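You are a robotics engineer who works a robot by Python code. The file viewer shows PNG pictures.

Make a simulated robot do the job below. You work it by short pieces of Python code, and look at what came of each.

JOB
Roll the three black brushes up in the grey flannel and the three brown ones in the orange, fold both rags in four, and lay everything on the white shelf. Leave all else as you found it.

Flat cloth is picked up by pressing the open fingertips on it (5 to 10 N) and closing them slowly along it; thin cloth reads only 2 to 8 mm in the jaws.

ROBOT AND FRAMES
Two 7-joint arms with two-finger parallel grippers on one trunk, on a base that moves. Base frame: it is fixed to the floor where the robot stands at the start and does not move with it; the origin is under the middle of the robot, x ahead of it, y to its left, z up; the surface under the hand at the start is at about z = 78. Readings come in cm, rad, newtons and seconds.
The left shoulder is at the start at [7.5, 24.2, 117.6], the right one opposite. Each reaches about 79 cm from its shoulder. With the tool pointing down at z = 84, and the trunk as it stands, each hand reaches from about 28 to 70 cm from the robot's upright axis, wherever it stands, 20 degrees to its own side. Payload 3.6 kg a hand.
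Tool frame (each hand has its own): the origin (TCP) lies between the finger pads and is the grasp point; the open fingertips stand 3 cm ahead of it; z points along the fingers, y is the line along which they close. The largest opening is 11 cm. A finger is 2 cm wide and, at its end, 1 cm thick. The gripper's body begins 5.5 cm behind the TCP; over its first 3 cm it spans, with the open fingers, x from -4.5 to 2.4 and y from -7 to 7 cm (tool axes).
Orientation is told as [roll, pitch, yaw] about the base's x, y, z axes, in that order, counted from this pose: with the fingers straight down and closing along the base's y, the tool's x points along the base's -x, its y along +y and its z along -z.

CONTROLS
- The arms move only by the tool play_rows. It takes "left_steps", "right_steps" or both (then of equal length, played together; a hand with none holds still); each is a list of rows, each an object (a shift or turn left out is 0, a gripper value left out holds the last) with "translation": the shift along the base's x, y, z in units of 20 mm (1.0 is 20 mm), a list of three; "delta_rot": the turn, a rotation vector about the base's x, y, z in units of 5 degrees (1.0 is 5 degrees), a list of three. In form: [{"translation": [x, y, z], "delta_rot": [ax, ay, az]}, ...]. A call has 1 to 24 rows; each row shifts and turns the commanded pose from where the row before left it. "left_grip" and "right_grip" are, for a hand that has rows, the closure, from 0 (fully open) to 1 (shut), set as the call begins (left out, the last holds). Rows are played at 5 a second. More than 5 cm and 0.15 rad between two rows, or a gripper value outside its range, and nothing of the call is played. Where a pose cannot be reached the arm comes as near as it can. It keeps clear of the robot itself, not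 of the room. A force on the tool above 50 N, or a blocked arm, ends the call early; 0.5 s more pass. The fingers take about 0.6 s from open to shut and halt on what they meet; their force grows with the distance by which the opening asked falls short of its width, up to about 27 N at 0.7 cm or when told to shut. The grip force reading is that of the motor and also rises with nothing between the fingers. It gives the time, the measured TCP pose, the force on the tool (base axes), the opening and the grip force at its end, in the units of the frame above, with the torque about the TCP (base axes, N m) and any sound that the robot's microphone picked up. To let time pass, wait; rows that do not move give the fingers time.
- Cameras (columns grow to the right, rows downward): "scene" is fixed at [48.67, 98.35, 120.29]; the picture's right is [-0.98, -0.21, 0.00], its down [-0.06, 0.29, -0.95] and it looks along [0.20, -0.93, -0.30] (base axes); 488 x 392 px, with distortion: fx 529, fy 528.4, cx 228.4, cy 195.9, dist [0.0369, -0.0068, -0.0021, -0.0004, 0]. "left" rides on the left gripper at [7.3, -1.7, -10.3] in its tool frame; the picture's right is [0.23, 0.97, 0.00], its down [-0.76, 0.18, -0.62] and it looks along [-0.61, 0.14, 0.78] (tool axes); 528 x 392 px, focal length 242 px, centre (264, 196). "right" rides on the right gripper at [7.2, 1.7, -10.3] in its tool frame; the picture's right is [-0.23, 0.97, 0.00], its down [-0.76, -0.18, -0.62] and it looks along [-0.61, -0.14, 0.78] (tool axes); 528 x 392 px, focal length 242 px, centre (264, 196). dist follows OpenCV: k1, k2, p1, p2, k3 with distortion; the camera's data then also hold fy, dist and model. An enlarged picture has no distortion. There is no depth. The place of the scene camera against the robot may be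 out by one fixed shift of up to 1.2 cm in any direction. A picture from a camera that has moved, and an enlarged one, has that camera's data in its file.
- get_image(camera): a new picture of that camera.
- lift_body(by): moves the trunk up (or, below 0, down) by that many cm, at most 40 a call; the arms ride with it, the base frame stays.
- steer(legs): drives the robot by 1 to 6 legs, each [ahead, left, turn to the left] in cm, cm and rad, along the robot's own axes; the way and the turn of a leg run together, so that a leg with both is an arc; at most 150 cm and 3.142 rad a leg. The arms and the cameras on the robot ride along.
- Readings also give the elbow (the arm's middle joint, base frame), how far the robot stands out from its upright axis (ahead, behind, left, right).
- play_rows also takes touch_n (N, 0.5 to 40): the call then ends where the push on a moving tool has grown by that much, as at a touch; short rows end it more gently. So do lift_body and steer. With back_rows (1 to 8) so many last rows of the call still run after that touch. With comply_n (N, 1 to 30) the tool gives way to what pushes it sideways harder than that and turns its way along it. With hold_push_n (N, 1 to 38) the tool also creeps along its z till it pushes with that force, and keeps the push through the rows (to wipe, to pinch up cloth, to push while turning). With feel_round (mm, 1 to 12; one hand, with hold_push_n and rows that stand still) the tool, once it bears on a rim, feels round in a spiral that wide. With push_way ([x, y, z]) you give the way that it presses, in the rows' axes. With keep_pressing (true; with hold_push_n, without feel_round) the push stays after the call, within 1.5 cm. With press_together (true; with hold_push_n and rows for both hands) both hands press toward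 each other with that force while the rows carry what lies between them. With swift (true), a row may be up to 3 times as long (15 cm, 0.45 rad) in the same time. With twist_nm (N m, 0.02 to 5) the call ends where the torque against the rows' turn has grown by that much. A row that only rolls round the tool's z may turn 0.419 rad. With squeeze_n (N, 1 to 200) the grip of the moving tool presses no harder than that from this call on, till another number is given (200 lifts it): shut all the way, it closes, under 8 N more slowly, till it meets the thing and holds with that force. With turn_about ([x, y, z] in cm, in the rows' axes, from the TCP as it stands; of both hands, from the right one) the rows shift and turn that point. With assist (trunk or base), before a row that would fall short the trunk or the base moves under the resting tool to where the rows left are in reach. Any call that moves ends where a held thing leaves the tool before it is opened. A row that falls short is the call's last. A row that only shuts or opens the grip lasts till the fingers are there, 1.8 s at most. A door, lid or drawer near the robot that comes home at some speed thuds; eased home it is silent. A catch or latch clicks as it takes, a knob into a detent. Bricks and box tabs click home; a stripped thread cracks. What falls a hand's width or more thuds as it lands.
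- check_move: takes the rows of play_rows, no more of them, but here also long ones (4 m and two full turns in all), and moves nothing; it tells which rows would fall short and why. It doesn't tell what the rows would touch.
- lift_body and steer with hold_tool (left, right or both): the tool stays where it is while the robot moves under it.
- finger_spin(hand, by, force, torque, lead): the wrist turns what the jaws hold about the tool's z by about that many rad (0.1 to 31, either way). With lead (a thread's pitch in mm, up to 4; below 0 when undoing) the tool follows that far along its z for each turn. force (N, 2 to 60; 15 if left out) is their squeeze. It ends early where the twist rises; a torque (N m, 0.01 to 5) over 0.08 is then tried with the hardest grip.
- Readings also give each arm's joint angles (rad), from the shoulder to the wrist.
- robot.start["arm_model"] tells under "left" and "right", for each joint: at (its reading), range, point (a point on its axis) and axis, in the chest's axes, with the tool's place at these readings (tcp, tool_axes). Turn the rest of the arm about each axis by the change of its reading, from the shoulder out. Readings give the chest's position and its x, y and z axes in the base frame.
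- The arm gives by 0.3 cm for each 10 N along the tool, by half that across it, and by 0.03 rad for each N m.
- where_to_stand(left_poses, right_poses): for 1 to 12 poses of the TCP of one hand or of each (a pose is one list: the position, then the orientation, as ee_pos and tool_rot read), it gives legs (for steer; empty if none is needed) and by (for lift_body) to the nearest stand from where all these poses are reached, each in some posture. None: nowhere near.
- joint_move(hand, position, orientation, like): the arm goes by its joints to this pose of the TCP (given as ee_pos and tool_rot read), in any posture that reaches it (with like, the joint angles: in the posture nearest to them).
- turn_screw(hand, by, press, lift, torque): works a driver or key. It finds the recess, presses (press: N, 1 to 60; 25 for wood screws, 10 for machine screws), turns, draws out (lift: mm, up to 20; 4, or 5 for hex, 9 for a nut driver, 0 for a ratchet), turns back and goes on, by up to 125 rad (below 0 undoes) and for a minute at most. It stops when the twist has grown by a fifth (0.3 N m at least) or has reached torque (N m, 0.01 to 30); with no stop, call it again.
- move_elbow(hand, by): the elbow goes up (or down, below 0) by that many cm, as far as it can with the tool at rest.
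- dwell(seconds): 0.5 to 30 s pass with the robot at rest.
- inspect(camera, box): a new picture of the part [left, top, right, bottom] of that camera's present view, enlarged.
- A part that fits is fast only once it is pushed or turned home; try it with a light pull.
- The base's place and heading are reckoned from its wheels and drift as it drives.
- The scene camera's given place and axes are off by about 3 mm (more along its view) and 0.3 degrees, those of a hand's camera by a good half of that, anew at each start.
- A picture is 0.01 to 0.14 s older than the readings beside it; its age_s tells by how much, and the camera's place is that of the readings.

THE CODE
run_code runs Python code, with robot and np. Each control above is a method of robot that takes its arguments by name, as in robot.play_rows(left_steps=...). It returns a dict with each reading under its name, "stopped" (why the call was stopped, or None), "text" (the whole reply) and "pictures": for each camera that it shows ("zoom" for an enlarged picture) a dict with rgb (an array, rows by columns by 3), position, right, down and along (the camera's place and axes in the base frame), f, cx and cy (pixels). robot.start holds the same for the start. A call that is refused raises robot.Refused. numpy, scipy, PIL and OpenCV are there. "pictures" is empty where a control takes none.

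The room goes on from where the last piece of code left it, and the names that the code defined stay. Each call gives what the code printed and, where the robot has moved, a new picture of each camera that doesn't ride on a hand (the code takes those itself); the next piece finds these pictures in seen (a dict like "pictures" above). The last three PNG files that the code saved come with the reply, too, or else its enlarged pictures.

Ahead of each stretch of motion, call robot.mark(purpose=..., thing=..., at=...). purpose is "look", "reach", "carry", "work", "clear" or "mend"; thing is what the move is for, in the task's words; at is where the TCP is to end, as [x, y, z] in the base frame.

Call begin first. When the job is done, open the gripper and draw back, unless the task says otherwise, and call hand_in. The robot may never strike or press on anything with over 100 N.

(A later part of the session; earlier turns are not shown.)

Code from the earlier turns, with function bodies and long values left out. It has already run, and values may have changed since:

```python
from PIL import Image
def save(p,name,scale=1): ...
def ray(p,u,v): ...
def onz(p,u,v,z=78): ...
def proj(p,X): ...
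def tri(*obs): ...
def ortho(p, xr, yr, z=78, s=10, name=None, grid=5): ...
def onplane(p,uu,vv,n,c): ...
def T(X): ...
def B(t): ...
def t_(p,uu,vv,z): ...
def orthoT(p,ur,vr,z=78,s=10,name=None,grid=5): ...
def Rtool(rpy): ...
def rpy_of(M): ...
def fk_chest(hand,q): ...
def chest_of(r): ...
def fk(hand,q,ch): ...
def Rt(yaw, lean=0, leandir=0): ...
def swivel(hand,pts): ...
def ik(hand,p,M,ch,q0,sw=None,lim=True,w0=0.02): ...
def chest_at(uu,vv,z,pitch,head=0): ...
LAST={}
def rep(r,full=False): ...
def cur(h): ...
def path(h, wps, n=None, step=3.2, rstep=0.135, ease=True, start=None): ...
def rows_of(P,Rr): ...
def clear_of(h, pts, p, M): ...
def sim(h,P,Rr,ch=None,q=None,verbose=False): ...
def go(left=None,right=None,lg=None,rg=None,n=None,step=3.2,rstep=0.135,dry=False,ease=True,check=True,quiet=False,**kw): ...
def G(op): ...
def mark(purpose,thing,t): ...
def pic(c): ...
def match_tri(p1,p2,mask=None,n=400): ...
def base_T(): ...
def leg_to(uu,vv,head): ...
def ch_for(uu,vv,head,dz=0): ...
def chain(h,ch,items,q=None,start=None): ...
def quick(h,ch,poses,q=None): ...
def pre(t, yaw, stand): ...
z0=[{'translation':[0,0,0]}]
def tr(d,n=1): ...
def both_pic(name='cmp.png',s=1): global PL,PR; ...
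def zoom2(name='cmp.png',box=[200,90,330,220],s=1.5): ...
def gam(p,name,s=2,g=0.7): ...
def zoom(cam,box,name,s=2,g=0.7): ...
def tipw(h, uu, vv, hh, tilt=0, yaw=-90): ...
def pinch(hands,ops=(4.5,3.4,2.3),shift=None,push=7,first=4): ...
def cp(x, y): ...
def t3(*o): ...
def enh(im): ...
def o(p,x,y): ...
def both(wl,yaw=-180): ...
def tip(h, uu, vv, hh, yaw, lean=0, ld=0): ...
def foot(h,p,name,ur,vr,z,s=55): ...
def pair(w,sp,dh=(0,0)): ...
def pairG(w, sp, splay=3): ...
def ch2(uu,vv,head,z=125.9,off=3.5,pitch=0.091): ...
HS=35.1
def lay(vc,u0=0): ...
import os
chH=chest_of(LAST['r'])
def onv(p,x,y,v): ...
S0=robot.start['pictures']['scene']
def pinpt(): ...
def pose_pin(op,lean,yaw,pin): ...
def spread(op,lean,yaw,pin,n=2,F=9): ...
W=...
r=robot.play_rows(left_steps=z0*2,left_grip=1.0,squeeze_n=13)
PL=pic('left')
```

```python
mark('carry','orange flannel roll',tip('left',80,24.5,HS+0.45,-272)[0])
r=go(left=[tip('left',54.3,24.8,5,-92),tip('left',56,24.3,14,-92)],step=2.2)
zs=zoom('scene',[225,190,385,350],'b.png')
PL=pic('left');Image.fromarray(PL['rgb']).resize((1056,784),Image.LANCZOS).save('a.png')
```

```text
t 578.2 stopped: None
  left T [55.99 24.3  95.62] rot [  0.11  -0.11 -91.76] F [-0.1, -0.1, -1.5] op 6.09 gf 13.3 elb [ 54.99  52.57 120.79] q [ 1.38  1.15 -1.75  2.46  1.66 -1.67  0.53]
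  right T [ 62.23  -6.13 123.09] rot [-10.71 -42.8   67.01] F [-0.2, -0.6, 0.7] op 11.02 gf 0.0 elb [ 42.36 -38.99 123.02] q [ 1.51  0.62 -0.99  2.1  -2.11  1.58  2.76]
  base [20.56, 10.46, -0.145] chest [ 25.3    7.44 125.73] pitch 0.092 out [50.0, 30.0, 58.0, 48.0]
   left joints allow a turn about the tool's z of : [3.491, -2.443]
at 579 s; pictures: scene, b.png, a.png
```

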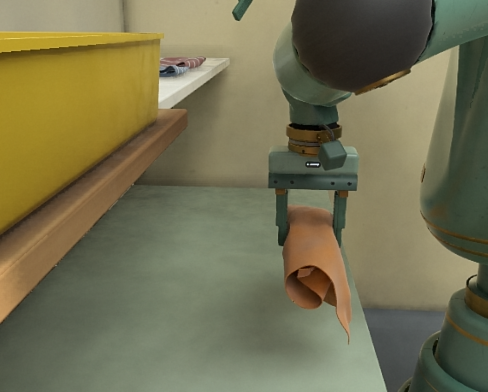

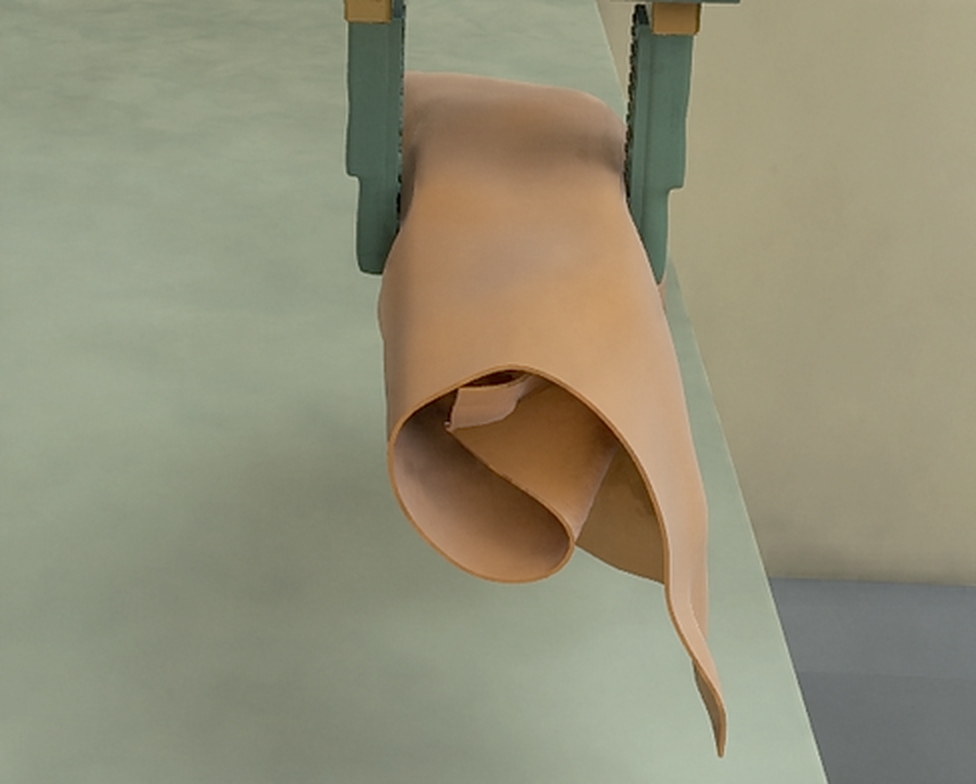

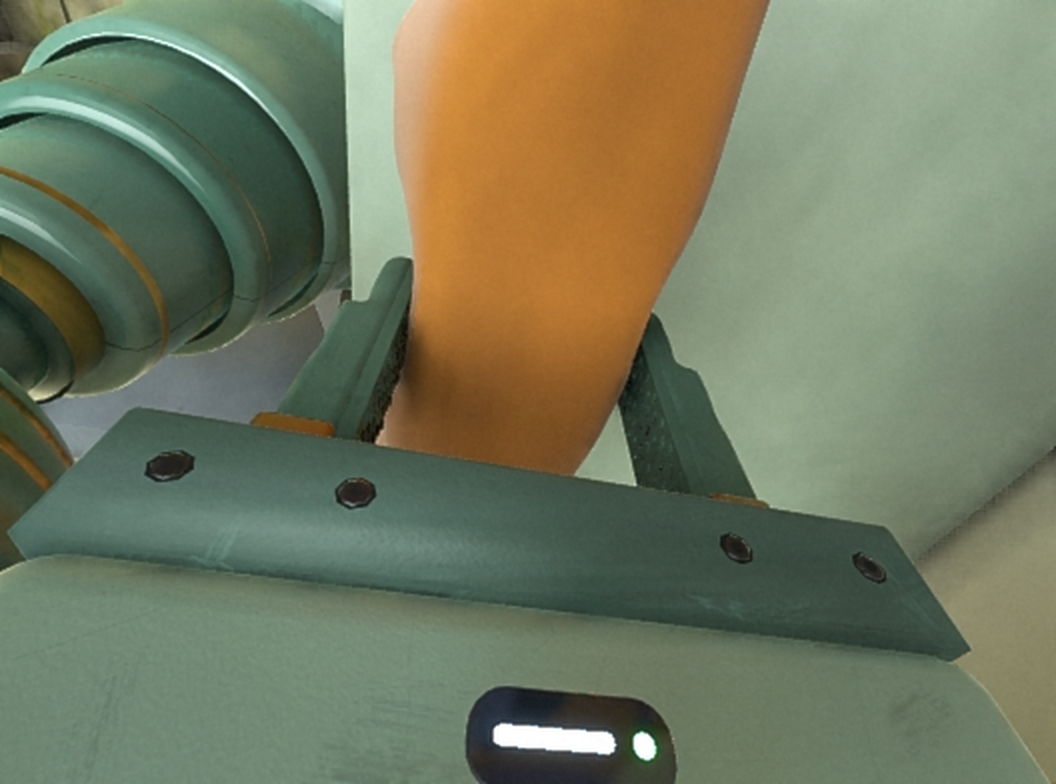

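```python
for nm,a,vv in (('far tip',(372,273),25.3),('loop bottom',(515,582),37),('tail tip',(722,756),37),('tail side',(666,560),37)):
    print(nm,onv(zs,*a,vv))
W=[tip('left',57,23.8,16.5,-135),tip('left',57.5,23.4,20,-190),tip('left',59.5,23.8,27,-252),tip('left',60.5,24.2,HS-1,-271,2,0),tip('left',62.5,24.2,HS+7.5,-271,5,0)]
go(left=W+[tip('left',70,24.2,HS+6.5,-271,5,0),tip('left',76,24.2,HS+2.5,-271,2,0),tip('left',80,24.2,HS+0.5,-271)],dry=2)
```

```text
far tip [59.3 25.3 92.3]
loop bottom [55.8 37.  89.5]
tail tip [50.7 37.  85.1]
tail side [52.3 37.  90.3]
rows 33
[55.99 24.3  95.62] [ 1.38  1.14 -1.75  2.46  1.66 -1.67  0.53] elb [ 54.94  52.6  120.79] sw 94 e 0.00 shelf 7.1 wall 74.3
[56.11 24.25 95.83] [ 1.39  1.14 -1.74  2.46  1.67 -1.67  0.47] elb [ 54.99  52.57 120.87] sw 94 e 0.00 shelf 7.0 wall 74.3
[56.32 24.15 96.24] [ 1.4   1.14 -1.73  2.46  1.69 -1.68  0.33] elb [ 55.09  52.51 121.03] sw 94 e 0.00 shelf 6.9 wall 74.1
[56.53 24.05 96.67] [ 1.41  1.14 -1.73  2.45  1.72 -1.7   0.2 ] elb [ 55.18  52.46 121.2 ] sw 94 e 0.00 shelf 6.8 wall 73.5
[56.71 23.96 97.11] [ 1.42  1.14 -1.71  2.45  1.74 -1.71  0.06] elb [ 55.26  52.41 121.35] sw 94 e 0.00 shelf 6.7 wall 72.9
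[56.87 23.88 97.55] [ 1.43  1.14 -1.7   2.45  1.76 -1.72 -0.07] elb [ 55.33  52.37 121.51] sw 93 e 0.00 shelf 6.7 wall 72.4
[56.99 23.81 98.01] [ 1.43  1.13 -1.69  2.45  1.79 -1.73 -0.2 ] elb [ 55.4   52.33 121.66] sw 93 e 0.00 shelf 6.6 wall 71.9
[57.08 23.74 98.46] [ 1.44  1.13 -1.68  2.46  1.81 -1.74 -0.33] elb [ 55.45  52.31 121.8 ] sw 93 e 0.00 shelf 6.6 wall 71.6
[57.15 23.66 98.91] [ 1.45  1.13 -1.67  2.46  1.83 -1.76 -0.46] elb [ 55.5   52.28 121.93] sw 92 e 0.00 shelf 6.5 wall 71.3
[57.21 23.59 99.35] [ 1.46  1.13 -1.66  2.46  1.85 -1.77 -0.59] elb [ 55.54  52.25 122.06] sw 92 e 0.00 shelf 6.2 wall 71.1
[57.26 23.53 99.82] [ 1.46  1.13 -1.64  2.46  1.87 -1.78 -0.72] elb [ 55.59  52.23 122.19] sw 92 e 0.00 shelf 5.8 wall 70.9
[ 57.31  23.47 100.31] [ 1.47  1.13 -1.63  2.46  1.9  -1.8  -0.85] elb [ 55.63  52.21 122.32] sw 91 e 0.00 shelf 5.5 wall 70.9
[ 57.38  23.43 100.84] [ 1.47  1.13 -1.61  2.47  1.92 -1.81 -0.97] elb [ 55.66  52.2  122.48] sw 91 e 0.00 shelf 5.3 wall 70.9
[ 57.48  23.4  101.42] [ 1.48  1.13 -1.6   2.47  1.95 -1.83 -1.1 ] elb [ 55.68  52.2  122.65] sw 90 e 0.00 shelf 5.3 wall 71.1
[ 57.61  23.4  102.04] [ 1.49  1.13 -1.58  2.47  1.98 -1.85 -1.23] elb [ 55.68  52.22 122.84] sw 90 e 0.00 shelf 5.4 wall 71.4
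[ 57.78  23.41 102.66] [ 1.5   1.13 -1.56  2.46  2.01 -1.87 -1.37] elb [ 55.68  52.24 123.02] sw 90 e 0.00 shelf 5.5 wall 71.7
[ 58.    23.44 103.31] [ 1.51  1.14 -1.54  2.46  2.05 -1.89 -1.5 ] elb [ 55.67  52.28 123.2 ] sw 89 e 0.00 shelf 5.8 wall 71.1
[ 58.25  23.49 104.03] [ 1.51  1.14 -1.52  2.46  2.08 -1.91 -1.63] elb [ 55.66  52.31 123.41] sw 89 e 0.00 shelf 6.2 wall 70.4
[ 58.53  23.55 104.84] [ 1.53  1.14 -1.49  2.45  2.12 -1.93 -1.77] elb [ 55.65  52.35 123.66] sw 88 e 0.00 shelf 6.6 wall 69.7
[ 58.82  23.62 105.79] [ 1.54  1.14 -1.47  2.44  2.17 -1.96 -1.9 ] elb [ 55.64  52.37 123.96] sw 88 e 0.00 shelf 6.7 wall 69.2
[ 59.12  23.7  106.91] [ 1.56  1.14 -1.44  2.43  2.23 -1.99 -2.02] elb [ 55.65  52.39 124.32] sw 87 e 0.00 shelf 6.8 wall 68.7
[ 59.43  23.78 108.22] [ 1.58  1.14 -1.41  2.42  2.29 -2.03 -2.15] elb [ 55.68  52.38 124.78] sw 86 e 0.00 shelf 6.9 wall 68.4
[ 59.74  23.92 110.24] [ 1.63  1.14 -1.38  2.41  2.38 -2.08 -2.26] elb [ 55.72  52.35 125.6 ] sw 85 e 0.00 shelf 7.1 wall 68.3
[ 60.1   24.11 113.41] [ 1.71  1.14 -1.35  2.38  2.51 -2.16 -2.35] elb [ 55.76  52.27 127.01] sw 84 e 0.00 shelf 7.6 wall 68.3
[ 60.54  24.21 116.66] [ 1.81  1.12 -1.33  2.34  2.64 -2.24 -2.41] elb [ 55.85  52.01 128.58] sw 83 e 0.00 shelf 8.2 wall 68.4
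[ 61.05  24.22 120.69] [ 1.95  1.09 -1.35  2.28  2.78 -2.32 -2.37] elb [ 55.89  51.52 130.92] sw 83 e 0.00 shelf 9.5 wall 68.4
[ 61.81  24.2  123.77] [ 2.08  1.07 -1.4   2.2   2.86 -2.36 -2.38] elb [ 55.66  51.1  133.07] sw 84 e 0.00 shelf 11.1 wall 68.4
[ 63.45  24.2  124.06] [ 2.06  1.05 -1.4   2.15  2.84 -2.38 -2.41] elb [ 56.02  50.75 132.99] sw 84 e 0.00 shelf 10.8 wall 68.4
[ 67.01  24.2  123.63] [ 2.    1.02 -1.39  2.03  2.78 -2.4  -2.49] elb [ 56.99  49.91 132.22] sw 83 e 0.00 shelf 9.6 wall 68.4
[ 70.37  24.2  122.94] [ 1.93  0.99 -1.37  1.91  2.71 -2.42 -2.57] elb [ 58.    48.91 131.37] sw 81 e 0.00 shelf 8.3 wall 68.4
[ 73.04  24.2  121.24] [ 1.85  0.95 -1.35  1.82  2.64 -2.41 -2.65] elb [ 58.93  48.01 130.08] sw 80 e 0.00 shelf 6.7 wall 68.4
[ 75.69  24.2  119.26] [ 1.77  0.92 -1.32  1.71  2.57 -2.4  -2.74] elb [ 59.85  46.93 128.67] sw 79 e 0.00 shelf 5.1 wall 68.4
[ 78.54  24.2  117.81] [ 1.72  0.86 -1.29  1.57  2.52 -2.41 -2.83] elb [ 60.86  45.41 127.65] sw 78 e 0.00 shelf 3.6 wall 68.4
[ 80.    24.2  117.15] [ 1.7   0.83 -1.28  1.49  2.49 -2.42 -2.87] elb [ 61.38  44.48 127.21] sw 77 e 0.00 shelf 2.9 wall 68.4
left sim: err 0.00 shelf 2.9 wall 68.3 end q [ 1.7   0.83 -1.28  1.49  2.49 -2.42 -2.87] elb [ 61.38  44.48 127.21] sw 77
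check: every row is in reach
at 579 s; pictures: scene
```

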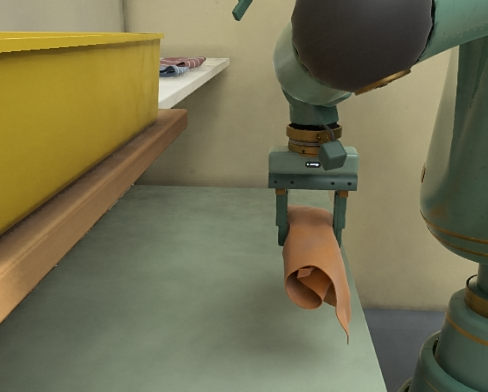

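```python
r=go(left=W,step=2.6)
PR=pic('right');PL=pic('left')
zs=zoom('scene',[160,0,320,150],'a.png')
zr=zoom('right',[250,90,450,240],'b.png')
Image.fromarray(PL['rgb']).resize((1056,784),Image.LANCZOS).save('c.png')
```

```text
t 585.7 stopped: None
  left T [ 62.25  24.27 124.1 ] rot [-5.21  0.   88.84] F [-0.6, -0.8, -1.2] op 6.09 gf 13.7 elb [ 55.79  50.95 133.01] q [ 2.05  1.06 -1.37  2.19  2.87 -2.39 -2.37]
  right T [ 62.23  -6.11 123.09] rot [-10.71 -42.8   67.01] F [-0.4, -0.7, 0.4] op 11.02 gf 0.1 elb [ 42.27 -39.08 123.11] q [ 1.5   0.62 -0.99  2.1  -2.12  1.57  2.76]
  base [20.56, 10.46, -0.145] chest [ 25.28   7.48 125.88] pitch 0.091 out [50.0, 30.0, 57.0, 48.0]
   left joints allow a turn about the tool's z of : [0.524, -5.934]
at 586 s; pictures: scene, a.png, b.png, c.png
```

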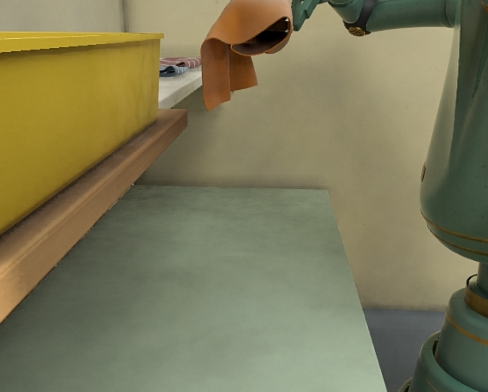

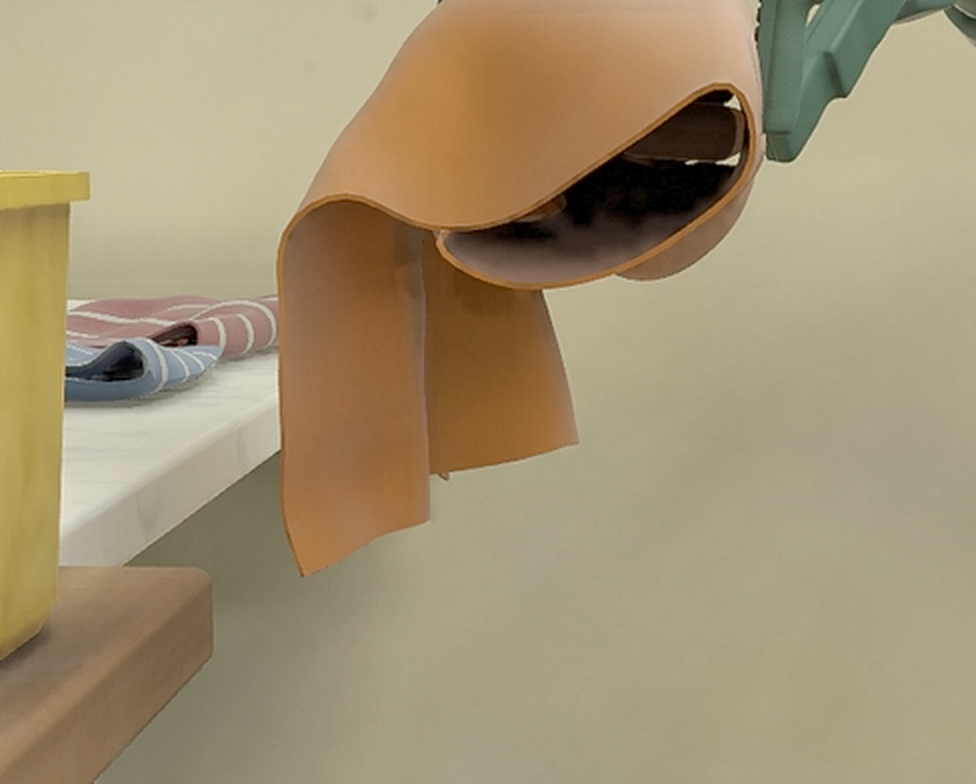

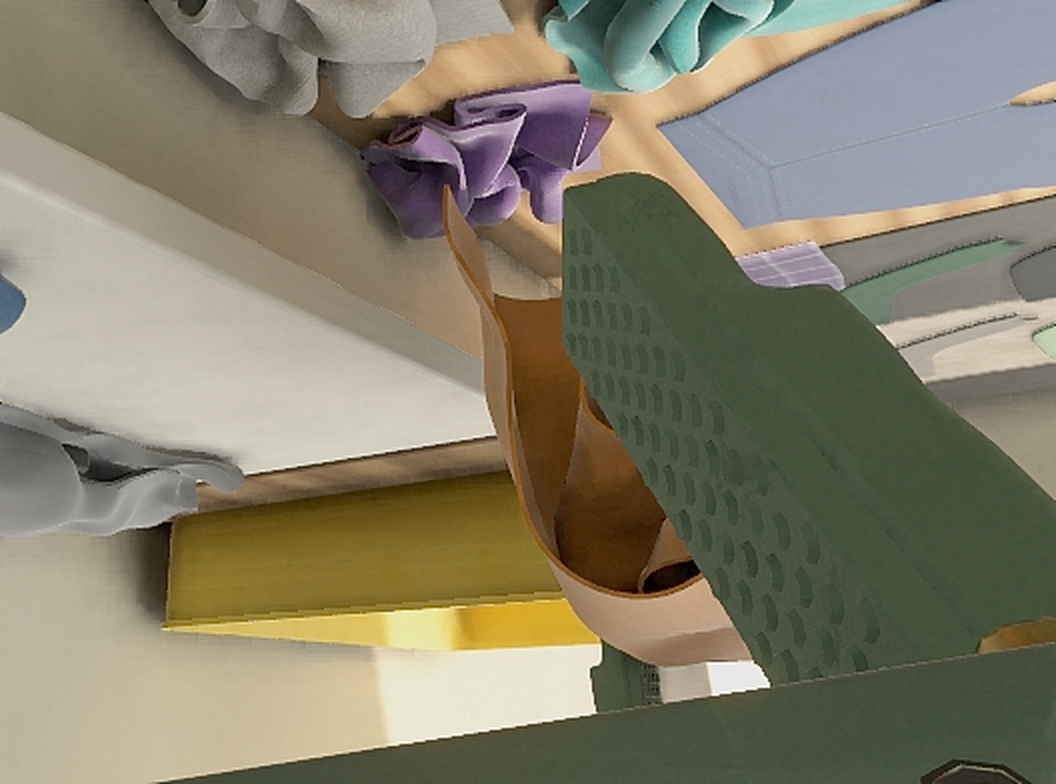

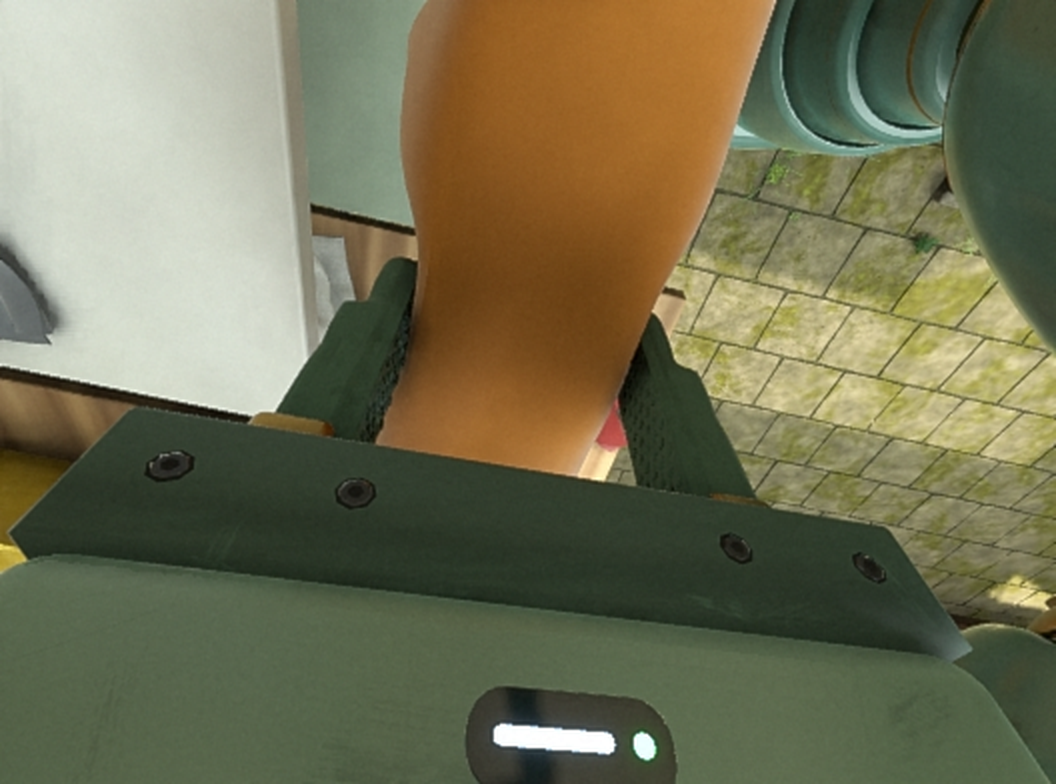

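```python
print('right corner',t3(o(zs,445,478),o(zr,446,186)),onv(zr,446,186,12))
for nm,a,vv in (('near tip',(780,160),25.3),('left corner',(303,575),37),('hem 2',(428,520),32),('hem mid',(578,443),25),('loop bottom',(540,288),37.3),('tail hinge',(281,250),37.3),('brown top',(200,568),39.5),('white top',(62,525),31)):
    print(nm,onv(zs,*a,vv))
P,M=cur('left');print(T(P+M@np.array([0,3.5,3])),T(P+M@np.array([0,-3.5,3])))
orthoT(PL,(68,96),(20,42),113.5,30,'a.png',2)
```

```text
right corner (array([ 66.88,  15.19, 111.62]), [0.09, 0.09]) [ 65.5  12.  113. ]
near tip [ 58.4  25.3 120. ]
left corner [ 67.7  37.  112.2]
hem 2 [ 65.7  32.  112.7]
hem mid [ 62.9  25.  113.6]
loop bottom [ 63.1  37.3 117.8]
tail hinge [ 68.   37.3 118.4]
brown top [ 69.4  39.5 112.7]
white top [ 74.   31.  112.3]
[ 59.04  24.34 120.79] [ 66.01  24.19 121.43]
at 586 s; pictures: a.png
```

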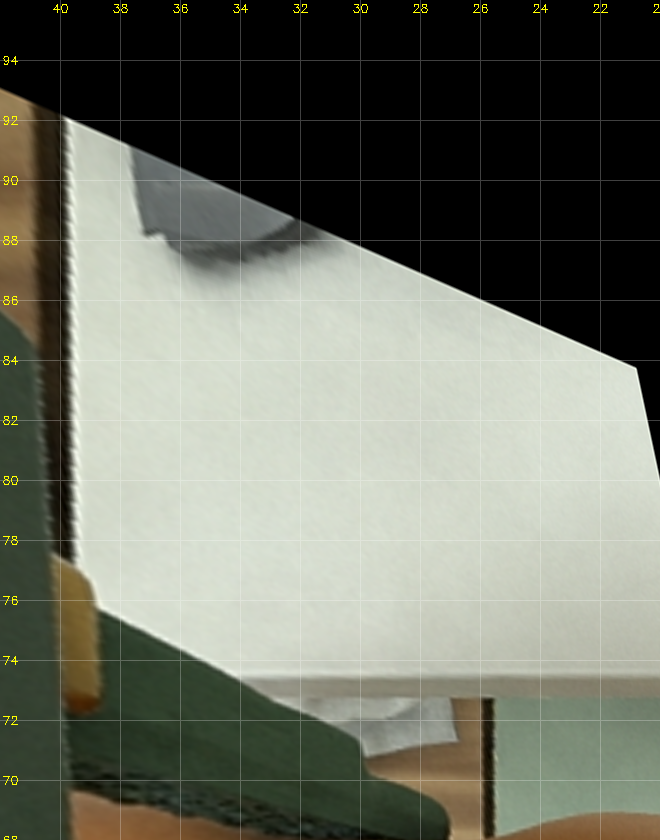

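```python
W=[tip('left',67,24.2,HS+7.4,-271,5,0),tip('left',71,24.2,HS+7.0,-271,4,0),tip('left',74.3,24.2,HS+5.6,-271,3,0)]
r=go(left=W,step=1.6)
PR=pic('right');PL=pic('left')
zs=zoom('scene',[110,0,260,140],'a.png')
zr=zoom('right',[220,120,390,240],'b.png')
```

```text
t 588.4 stopped: None
  left T [ 74.1   24.09 122.21] rot [-3.04 -0.11 89.01] F [-0.3, -0.2, -1.1] op 6.09 gf 13.1 elb [ 59.39  47.23 130.4 ] q [ 1.85  0.93 -1.32  1.75  2.68 -2.47 -2.64]
  right T [ 62.23  -6.13 123.1 ] rot [-10.71 -42.8   67.01] F [-0.4, -0.5, 0.7] op 11.02 gf 0.1 elb [ 42.27 -39.08 123.11] q [ 1.5   0.62 -0.99  2.1  -2.12  1.57  2.76]
  base [20.56, 10.46, -0.145] chest [ 25.28   7.47 125.88] pitch 0.091 out [52.0, 30.0, 55.0, 48.0]
   left joints allow a turn about the tool's z of : [0.524, -6.283]
at 588 s; pictures: scene, a.png, b.png
```

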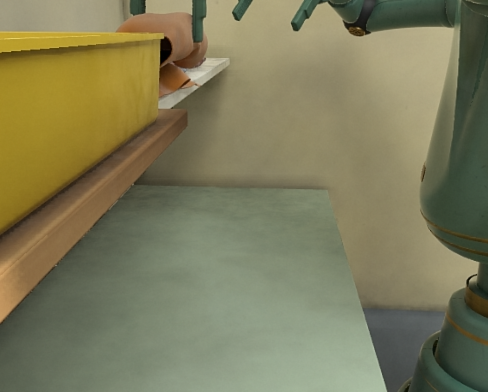

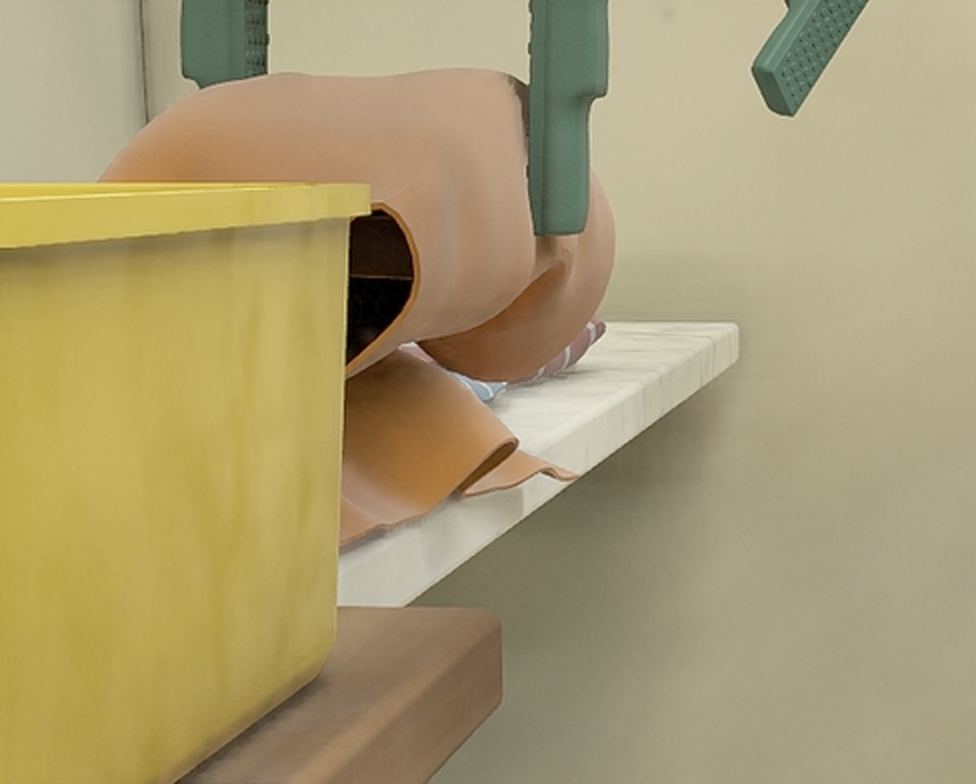

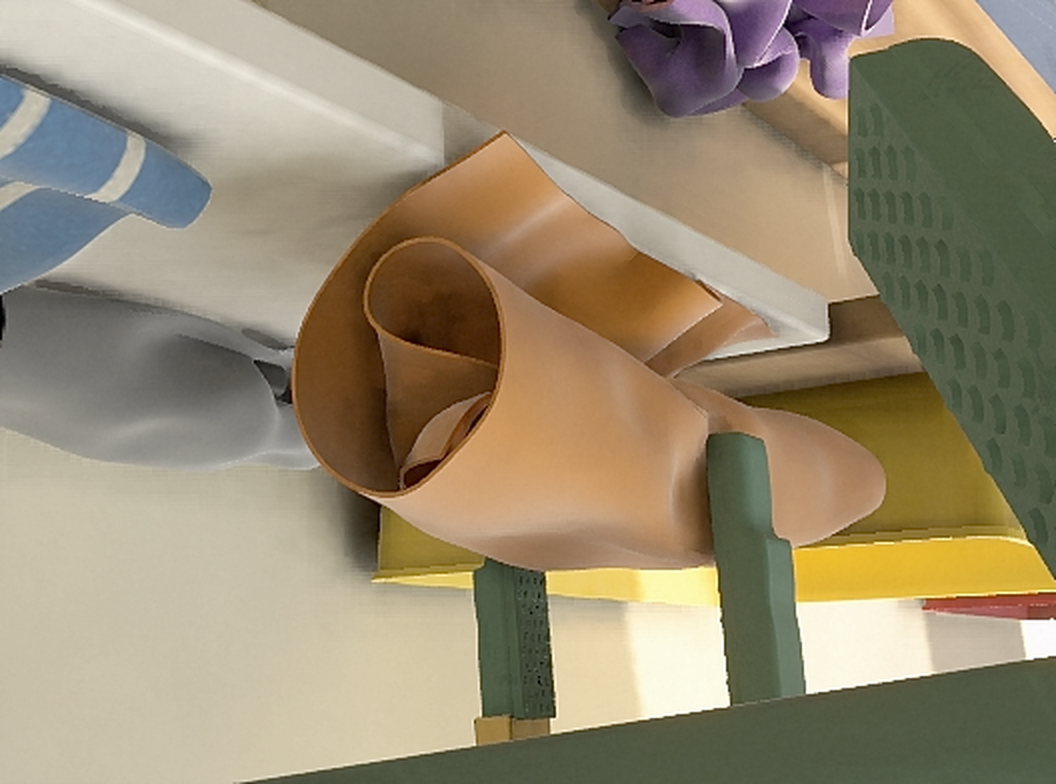

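```python
W=[tip('left',78,24.2,HS+3.9,-271,1.5,0),tip('left',80.0,24.2,HS+1.9,-271),tip('left',80.2,24.2,HS+1.2,-271)]
r=go(left=W,step=1.4,quiet=True)
if not r['stopped']:
    r=robot.play_rows(left_steps=tr([0,0,-1.0],3),touch_n=3.0);LAST['r']=r
rep(r)
PR=pic('right');PL=pic('left')
zr=zoom('right',[200,120,370,240],'b.png')
Image.fromarray(PL['rgb']).resize((1056,784),Image.LANCZOS).save('a.png')
```

```text
t 591.7 stopped: stopped in row 3 (left hand): the force on the tool changed by as much as was asked; the commanded pose now lies on the row's line, as far along as the tool got
  left T [ 80.24  24.18 117.18] rot [ 0.23  0.   89.13] F [-0.2, -0.2, 0.0] op 6.09 gf 13.1 elb [ 61.54  44.14 126.78] q [ 1.67  0.81 -1.23  1.48  2.5  -2.46 -2.85]
  right T [ 62.22  -6.14 123.09] rot [-10.71 -42.8   67.01] F [-0.6, -0.6, 0.4] op 11.02 gf 0.1 elb [ 42.27 -39.08 123.11] q [ 1.5   0.62 -0.99  2.1  -2.12  1.57  2.76]
  base [20.56, 10.46, -0.145] chest [ 25.27   7.46 125.88] pitch 0.091 out [58.0, 30.0, 52.0, 48.0]
   left joints allow a turn about the tool's z of : [0.349, -6.283]
   stopped in row 3 (left hand) : the force on the tool changed by as much as was asked; the commanded pose now lies on the row's line, as far along as the tool got
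at 592 s; pictures: scene, b.png, a.png
```

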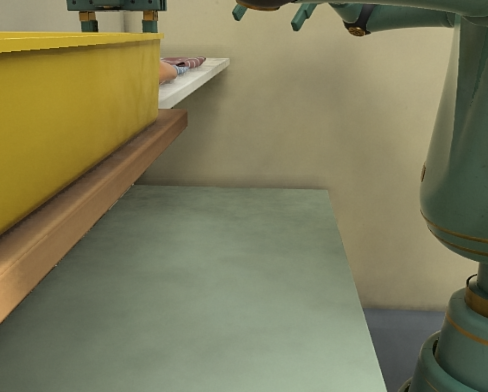

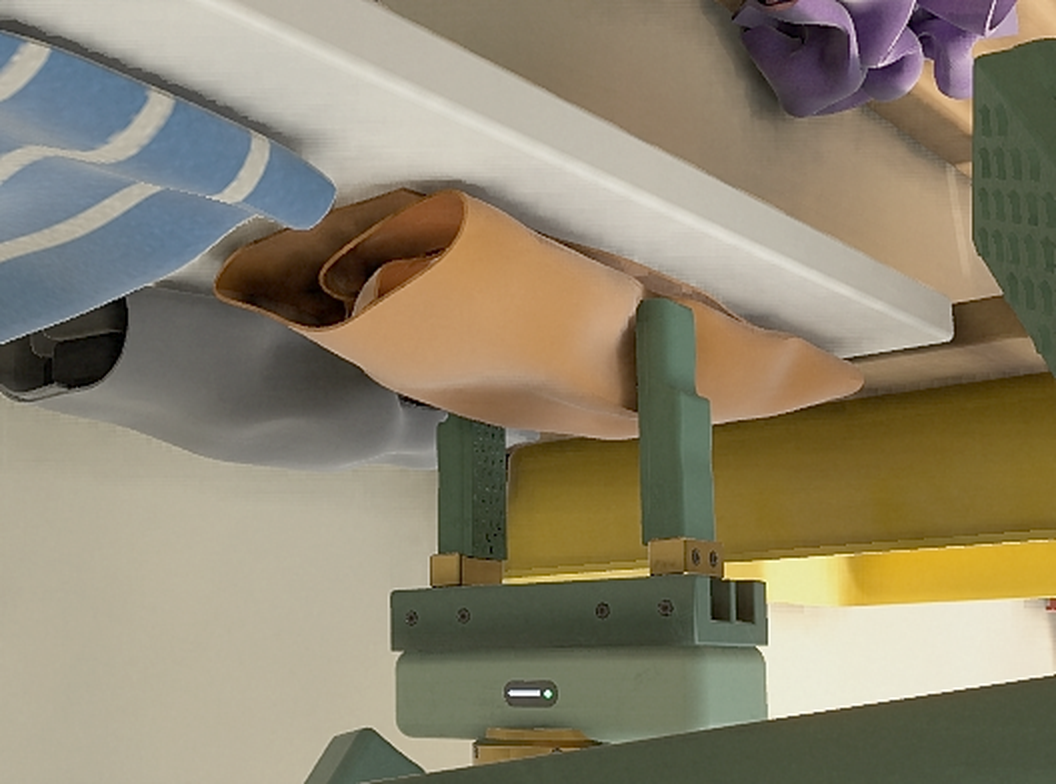

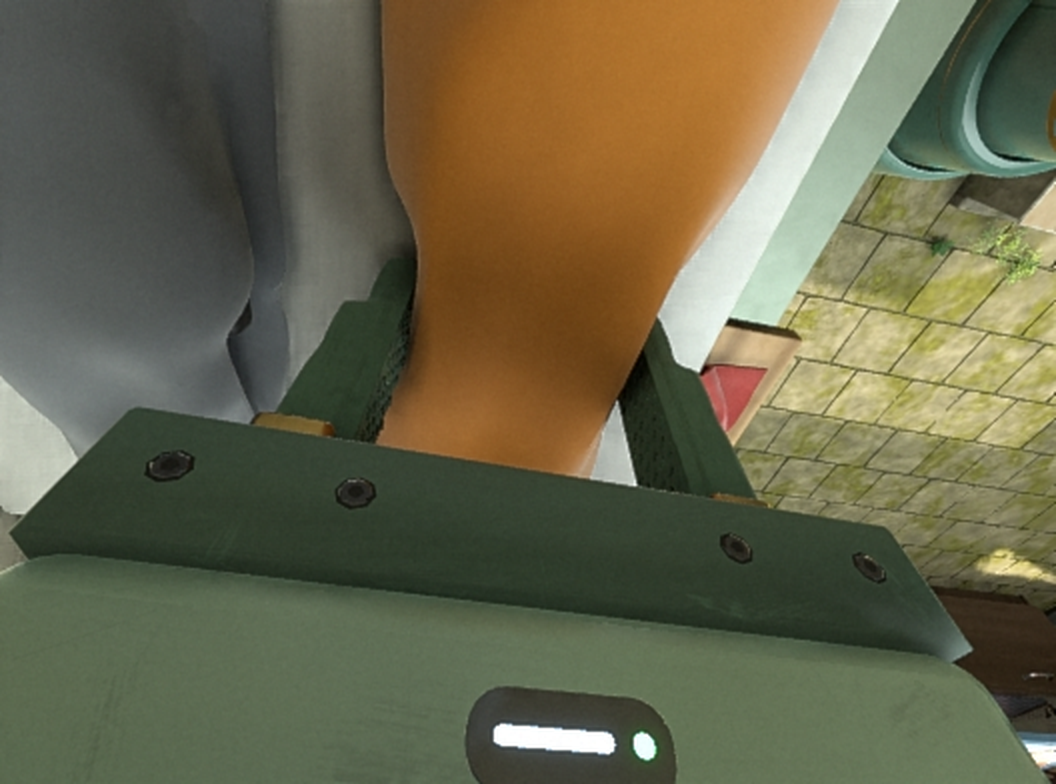

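```python
mark('clear','orange flannel roll',tip('left',78,15,HS+10,-262,6,0)[0])
r=robot.play_rows(left_steps=tr([0,0,0.1],1)+z0,left_grip=G(8.7));LAST['r']=r
W=[tip('left',80.2,24.2,HS+5.3,-270),tip('left',79.5,20,HS+9,-266,4,0),tip('left',78,14,HS+10,-262,6,0)]
r=go(left=W)
PR=pic('right');PL=pic('left')
zr=zoom('right',[180,120,370,240],'b.png')
Image.fromarray(PL['rgb']).resize((1056,784),Image.LANCZOS).save('a.png')
orthoT(PL,(70,102),(4,44),115.0,26,'c.png',2)
```

```text
t 594.3 stopped: None
  left T [ 77.68  13.94 126.59] rot [-5.79  0.92 97.95] F [-0.1, -0.3, -0.2] op 8.67 gf 0.0 elb [ 62.78  37.35 134.39] q [ 1.96  0.58 -1.39  1.42  2.62 -2.44 -2.49]
  right T [ 62.25  -6.14 123.09] rot [-10.71 -42.8   67.01] F [-0.3, -0.6, 0.6] op 11.02 gf 0.1 elb [ 42.27 -39.08 123.11] q [ 1.5   0.62 -0.99  2.1  -2.12  1.57  2.76]
  base [20.56, 10.46, -0.145] chest [ 25.29   7.46 125.88] pitch 0.091 out [58.0, 30.0, 46.0, 48.0]
   left joints allow a turn about the tool's z of : [0.873, -6.109]
at 594 s; pictures: scene, b.png, a.png, c.png
```

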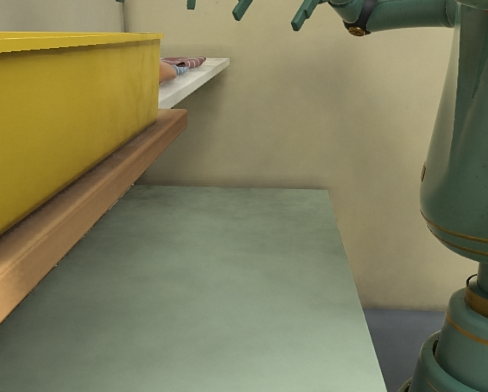

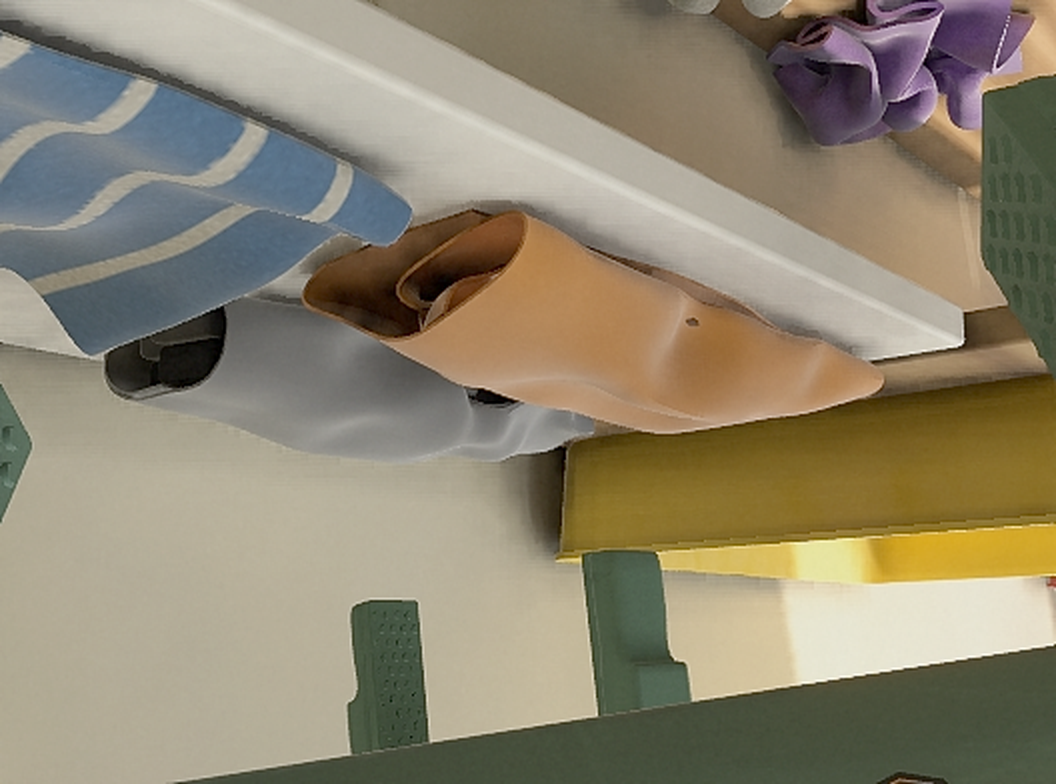

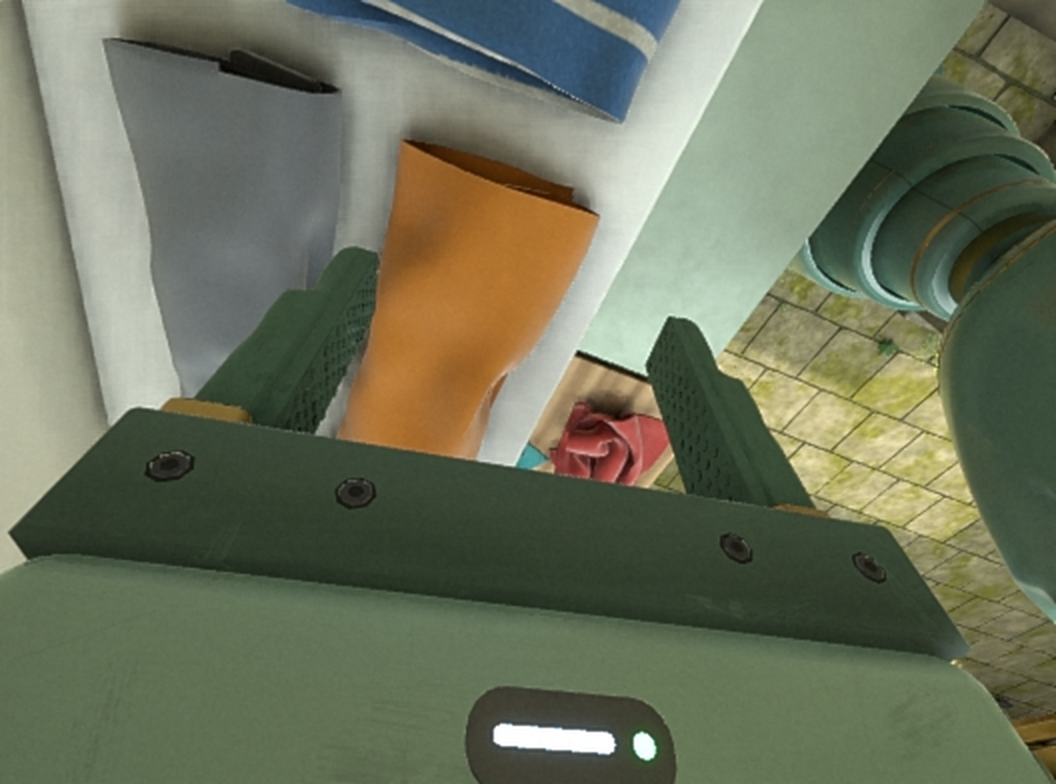

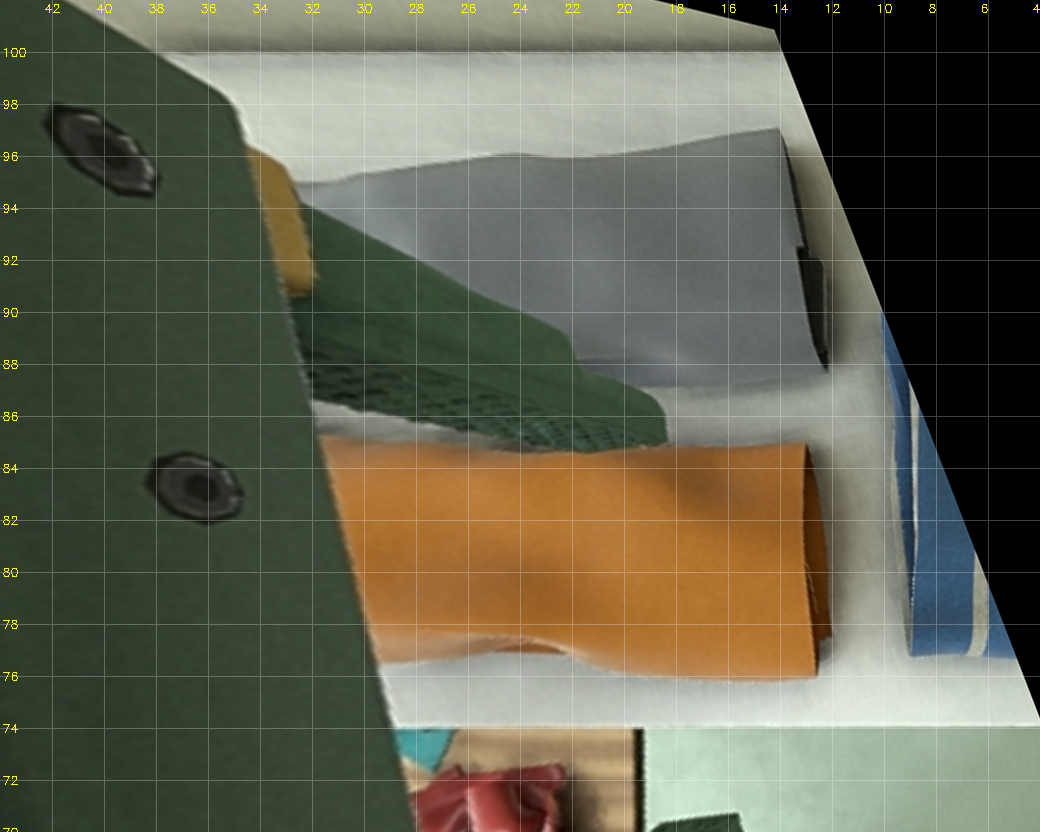

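```python
zl=zoom('left',[40,0,190,110],'a.png',g=0.5)
zr=zoom('right',[280,150,360,210],'b.png',g=0.6)
print('orange left end',[onv(zr,790,500,vv) for vv in (36,37,38,39)])
orthoT(PR,(70,102),(-28,44),113.6,15,'c.png',4)
```

```text
orange left end [array([ 74.9,  36. , 116.9]), array([ 75.3,  37. , 116.8]), array([ 75.7,  38. , 116.6]), array([ 76.1,  39. , 116.5])]
at 594 s; pictures: a.png, b.png, c.png
```

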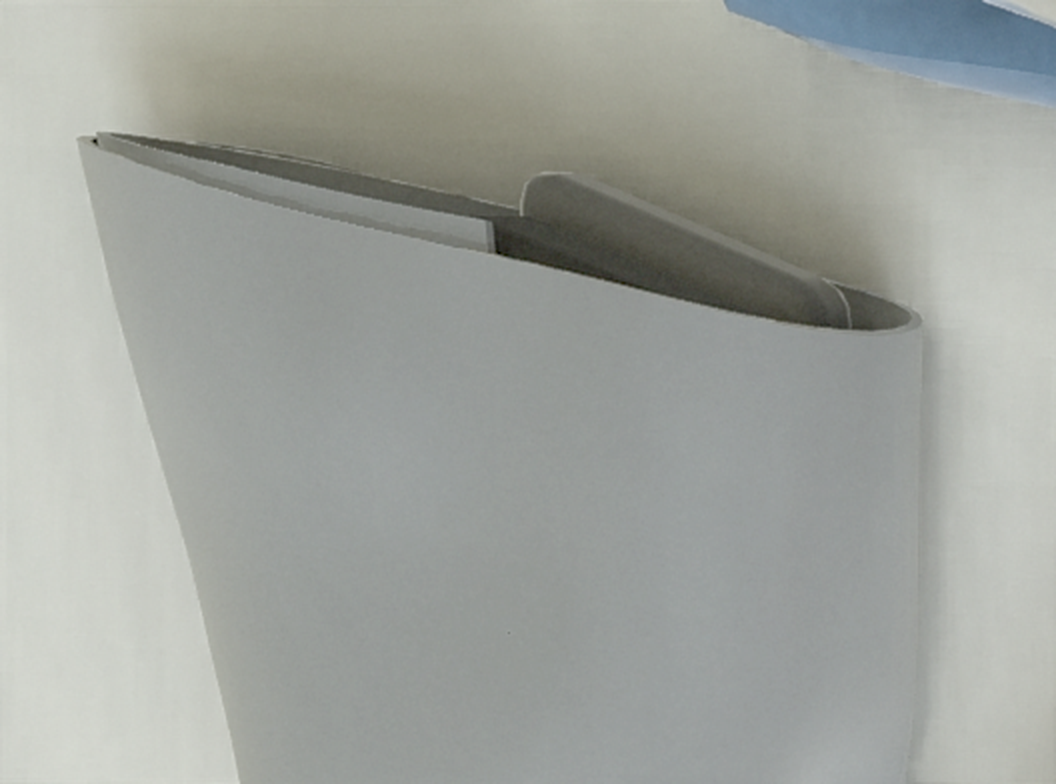

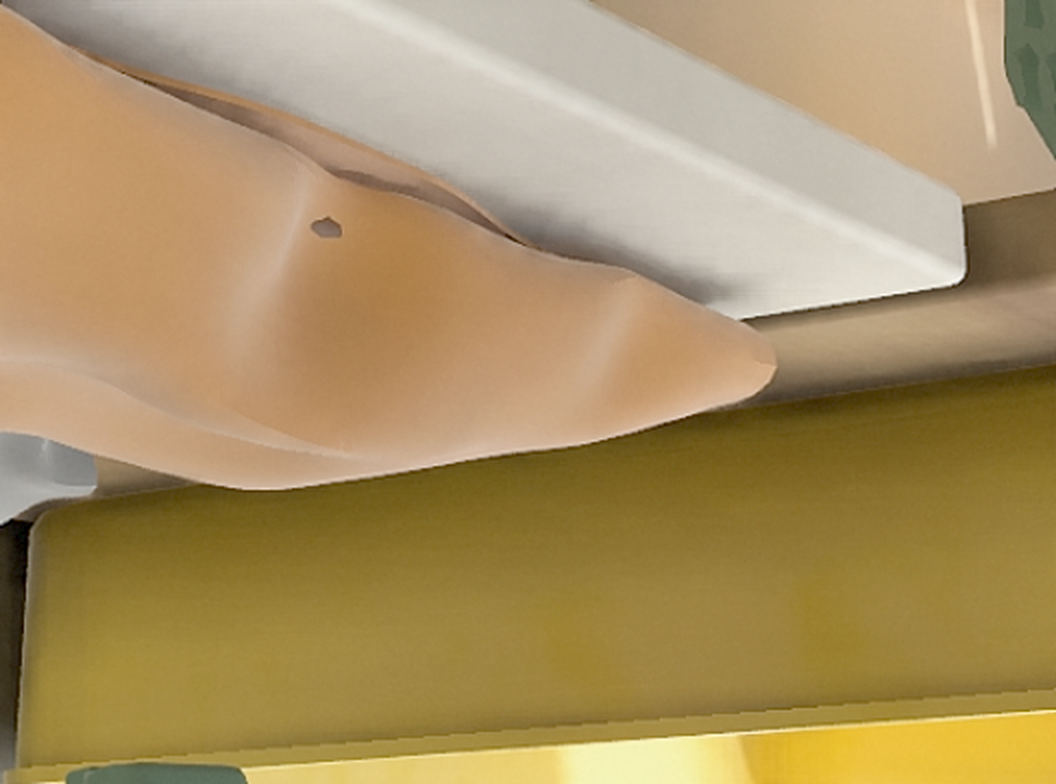

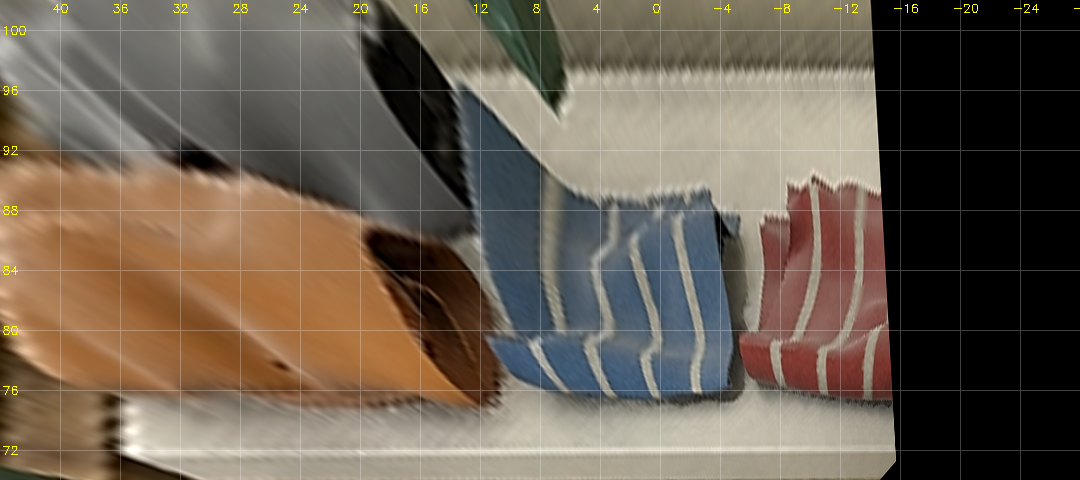

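```python
names=[k for k,v_ in list(globals().items()) if isinstance(v_,dict) and 'rgb' in v_]
print(names)
ims=[]
from PIL import ImageDraw
for k in names:
    im=Image.fromarray(globals()[k]['rgb']).resize((264,196));ImageDraw.Draw(im).text((3,3),k,fill=(255,0,0));ims.append(im)
nc=6;nr=(len(ims)+nc-1)//nc
sheet=Image.new('RGB',(264*nc,196*nr))
for i,im in enumerate(ims): sheet.paste(im,((i%nc)*264,(i//nc)*196))
sheet.save('a.png')
print([np.round(T(onz(S0,x/3,y/3,78)),1) for x,y in ((677,661),(703,661),(690,612),(714,612))])
print([f for f in os.listdir('.') if f.endswith('.png')])
```

```text
['S', 'Za', 'S1', 'PR', 'PL', 'PR2', 'S2', 'PL0', 'PR0', 'PR1', 'zs', 'zl', 'S3', 'zr', 'PRb', 'PLb', 'ZS', 'ZR', 'ZL', 'PRblue1', 'ZA', 'ZB', 'ZSb', 'ZRr', 'ZSr', 'PRblue2', 'PS', 'ZF1', 'PLf1', 'ZF2', 'ZF3', 'zl2', 'zr2', 'zl3', 'PL1', 'S0']
[array([ 71.9, -22.8,  78. ]), array([ 69.9, -23. ,  78. ]), array([ 72.1, -34.9,  78. ]), array([ 70. , -35.1,  78. ])]
['za.png', 'o3.png', 'r.png', 'o13.png', 'cmp.png', 'o12.png', 'zs2.png', 'a.png', 'c2.png', 'c.png', 's.png', 'scene.png', 'cmp2.png', 'z0.png', 'z3.png', 'z1.png', 'o1.png', 'l.png', 'z.png', 'o_s.png', 'cmp0.png', 'c1.png', 'o_r.png', 'zr.png', 'left.png', 'o2.png', 'z2.png', 'o_l.png', 'zl.png', 'o.png', 'zs.png', 'zc.png', 'o_l2.png', 'o_r2.png', 'zb.png', 'b.png', 'right.png']
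at 594 s; pictures: a.png
```

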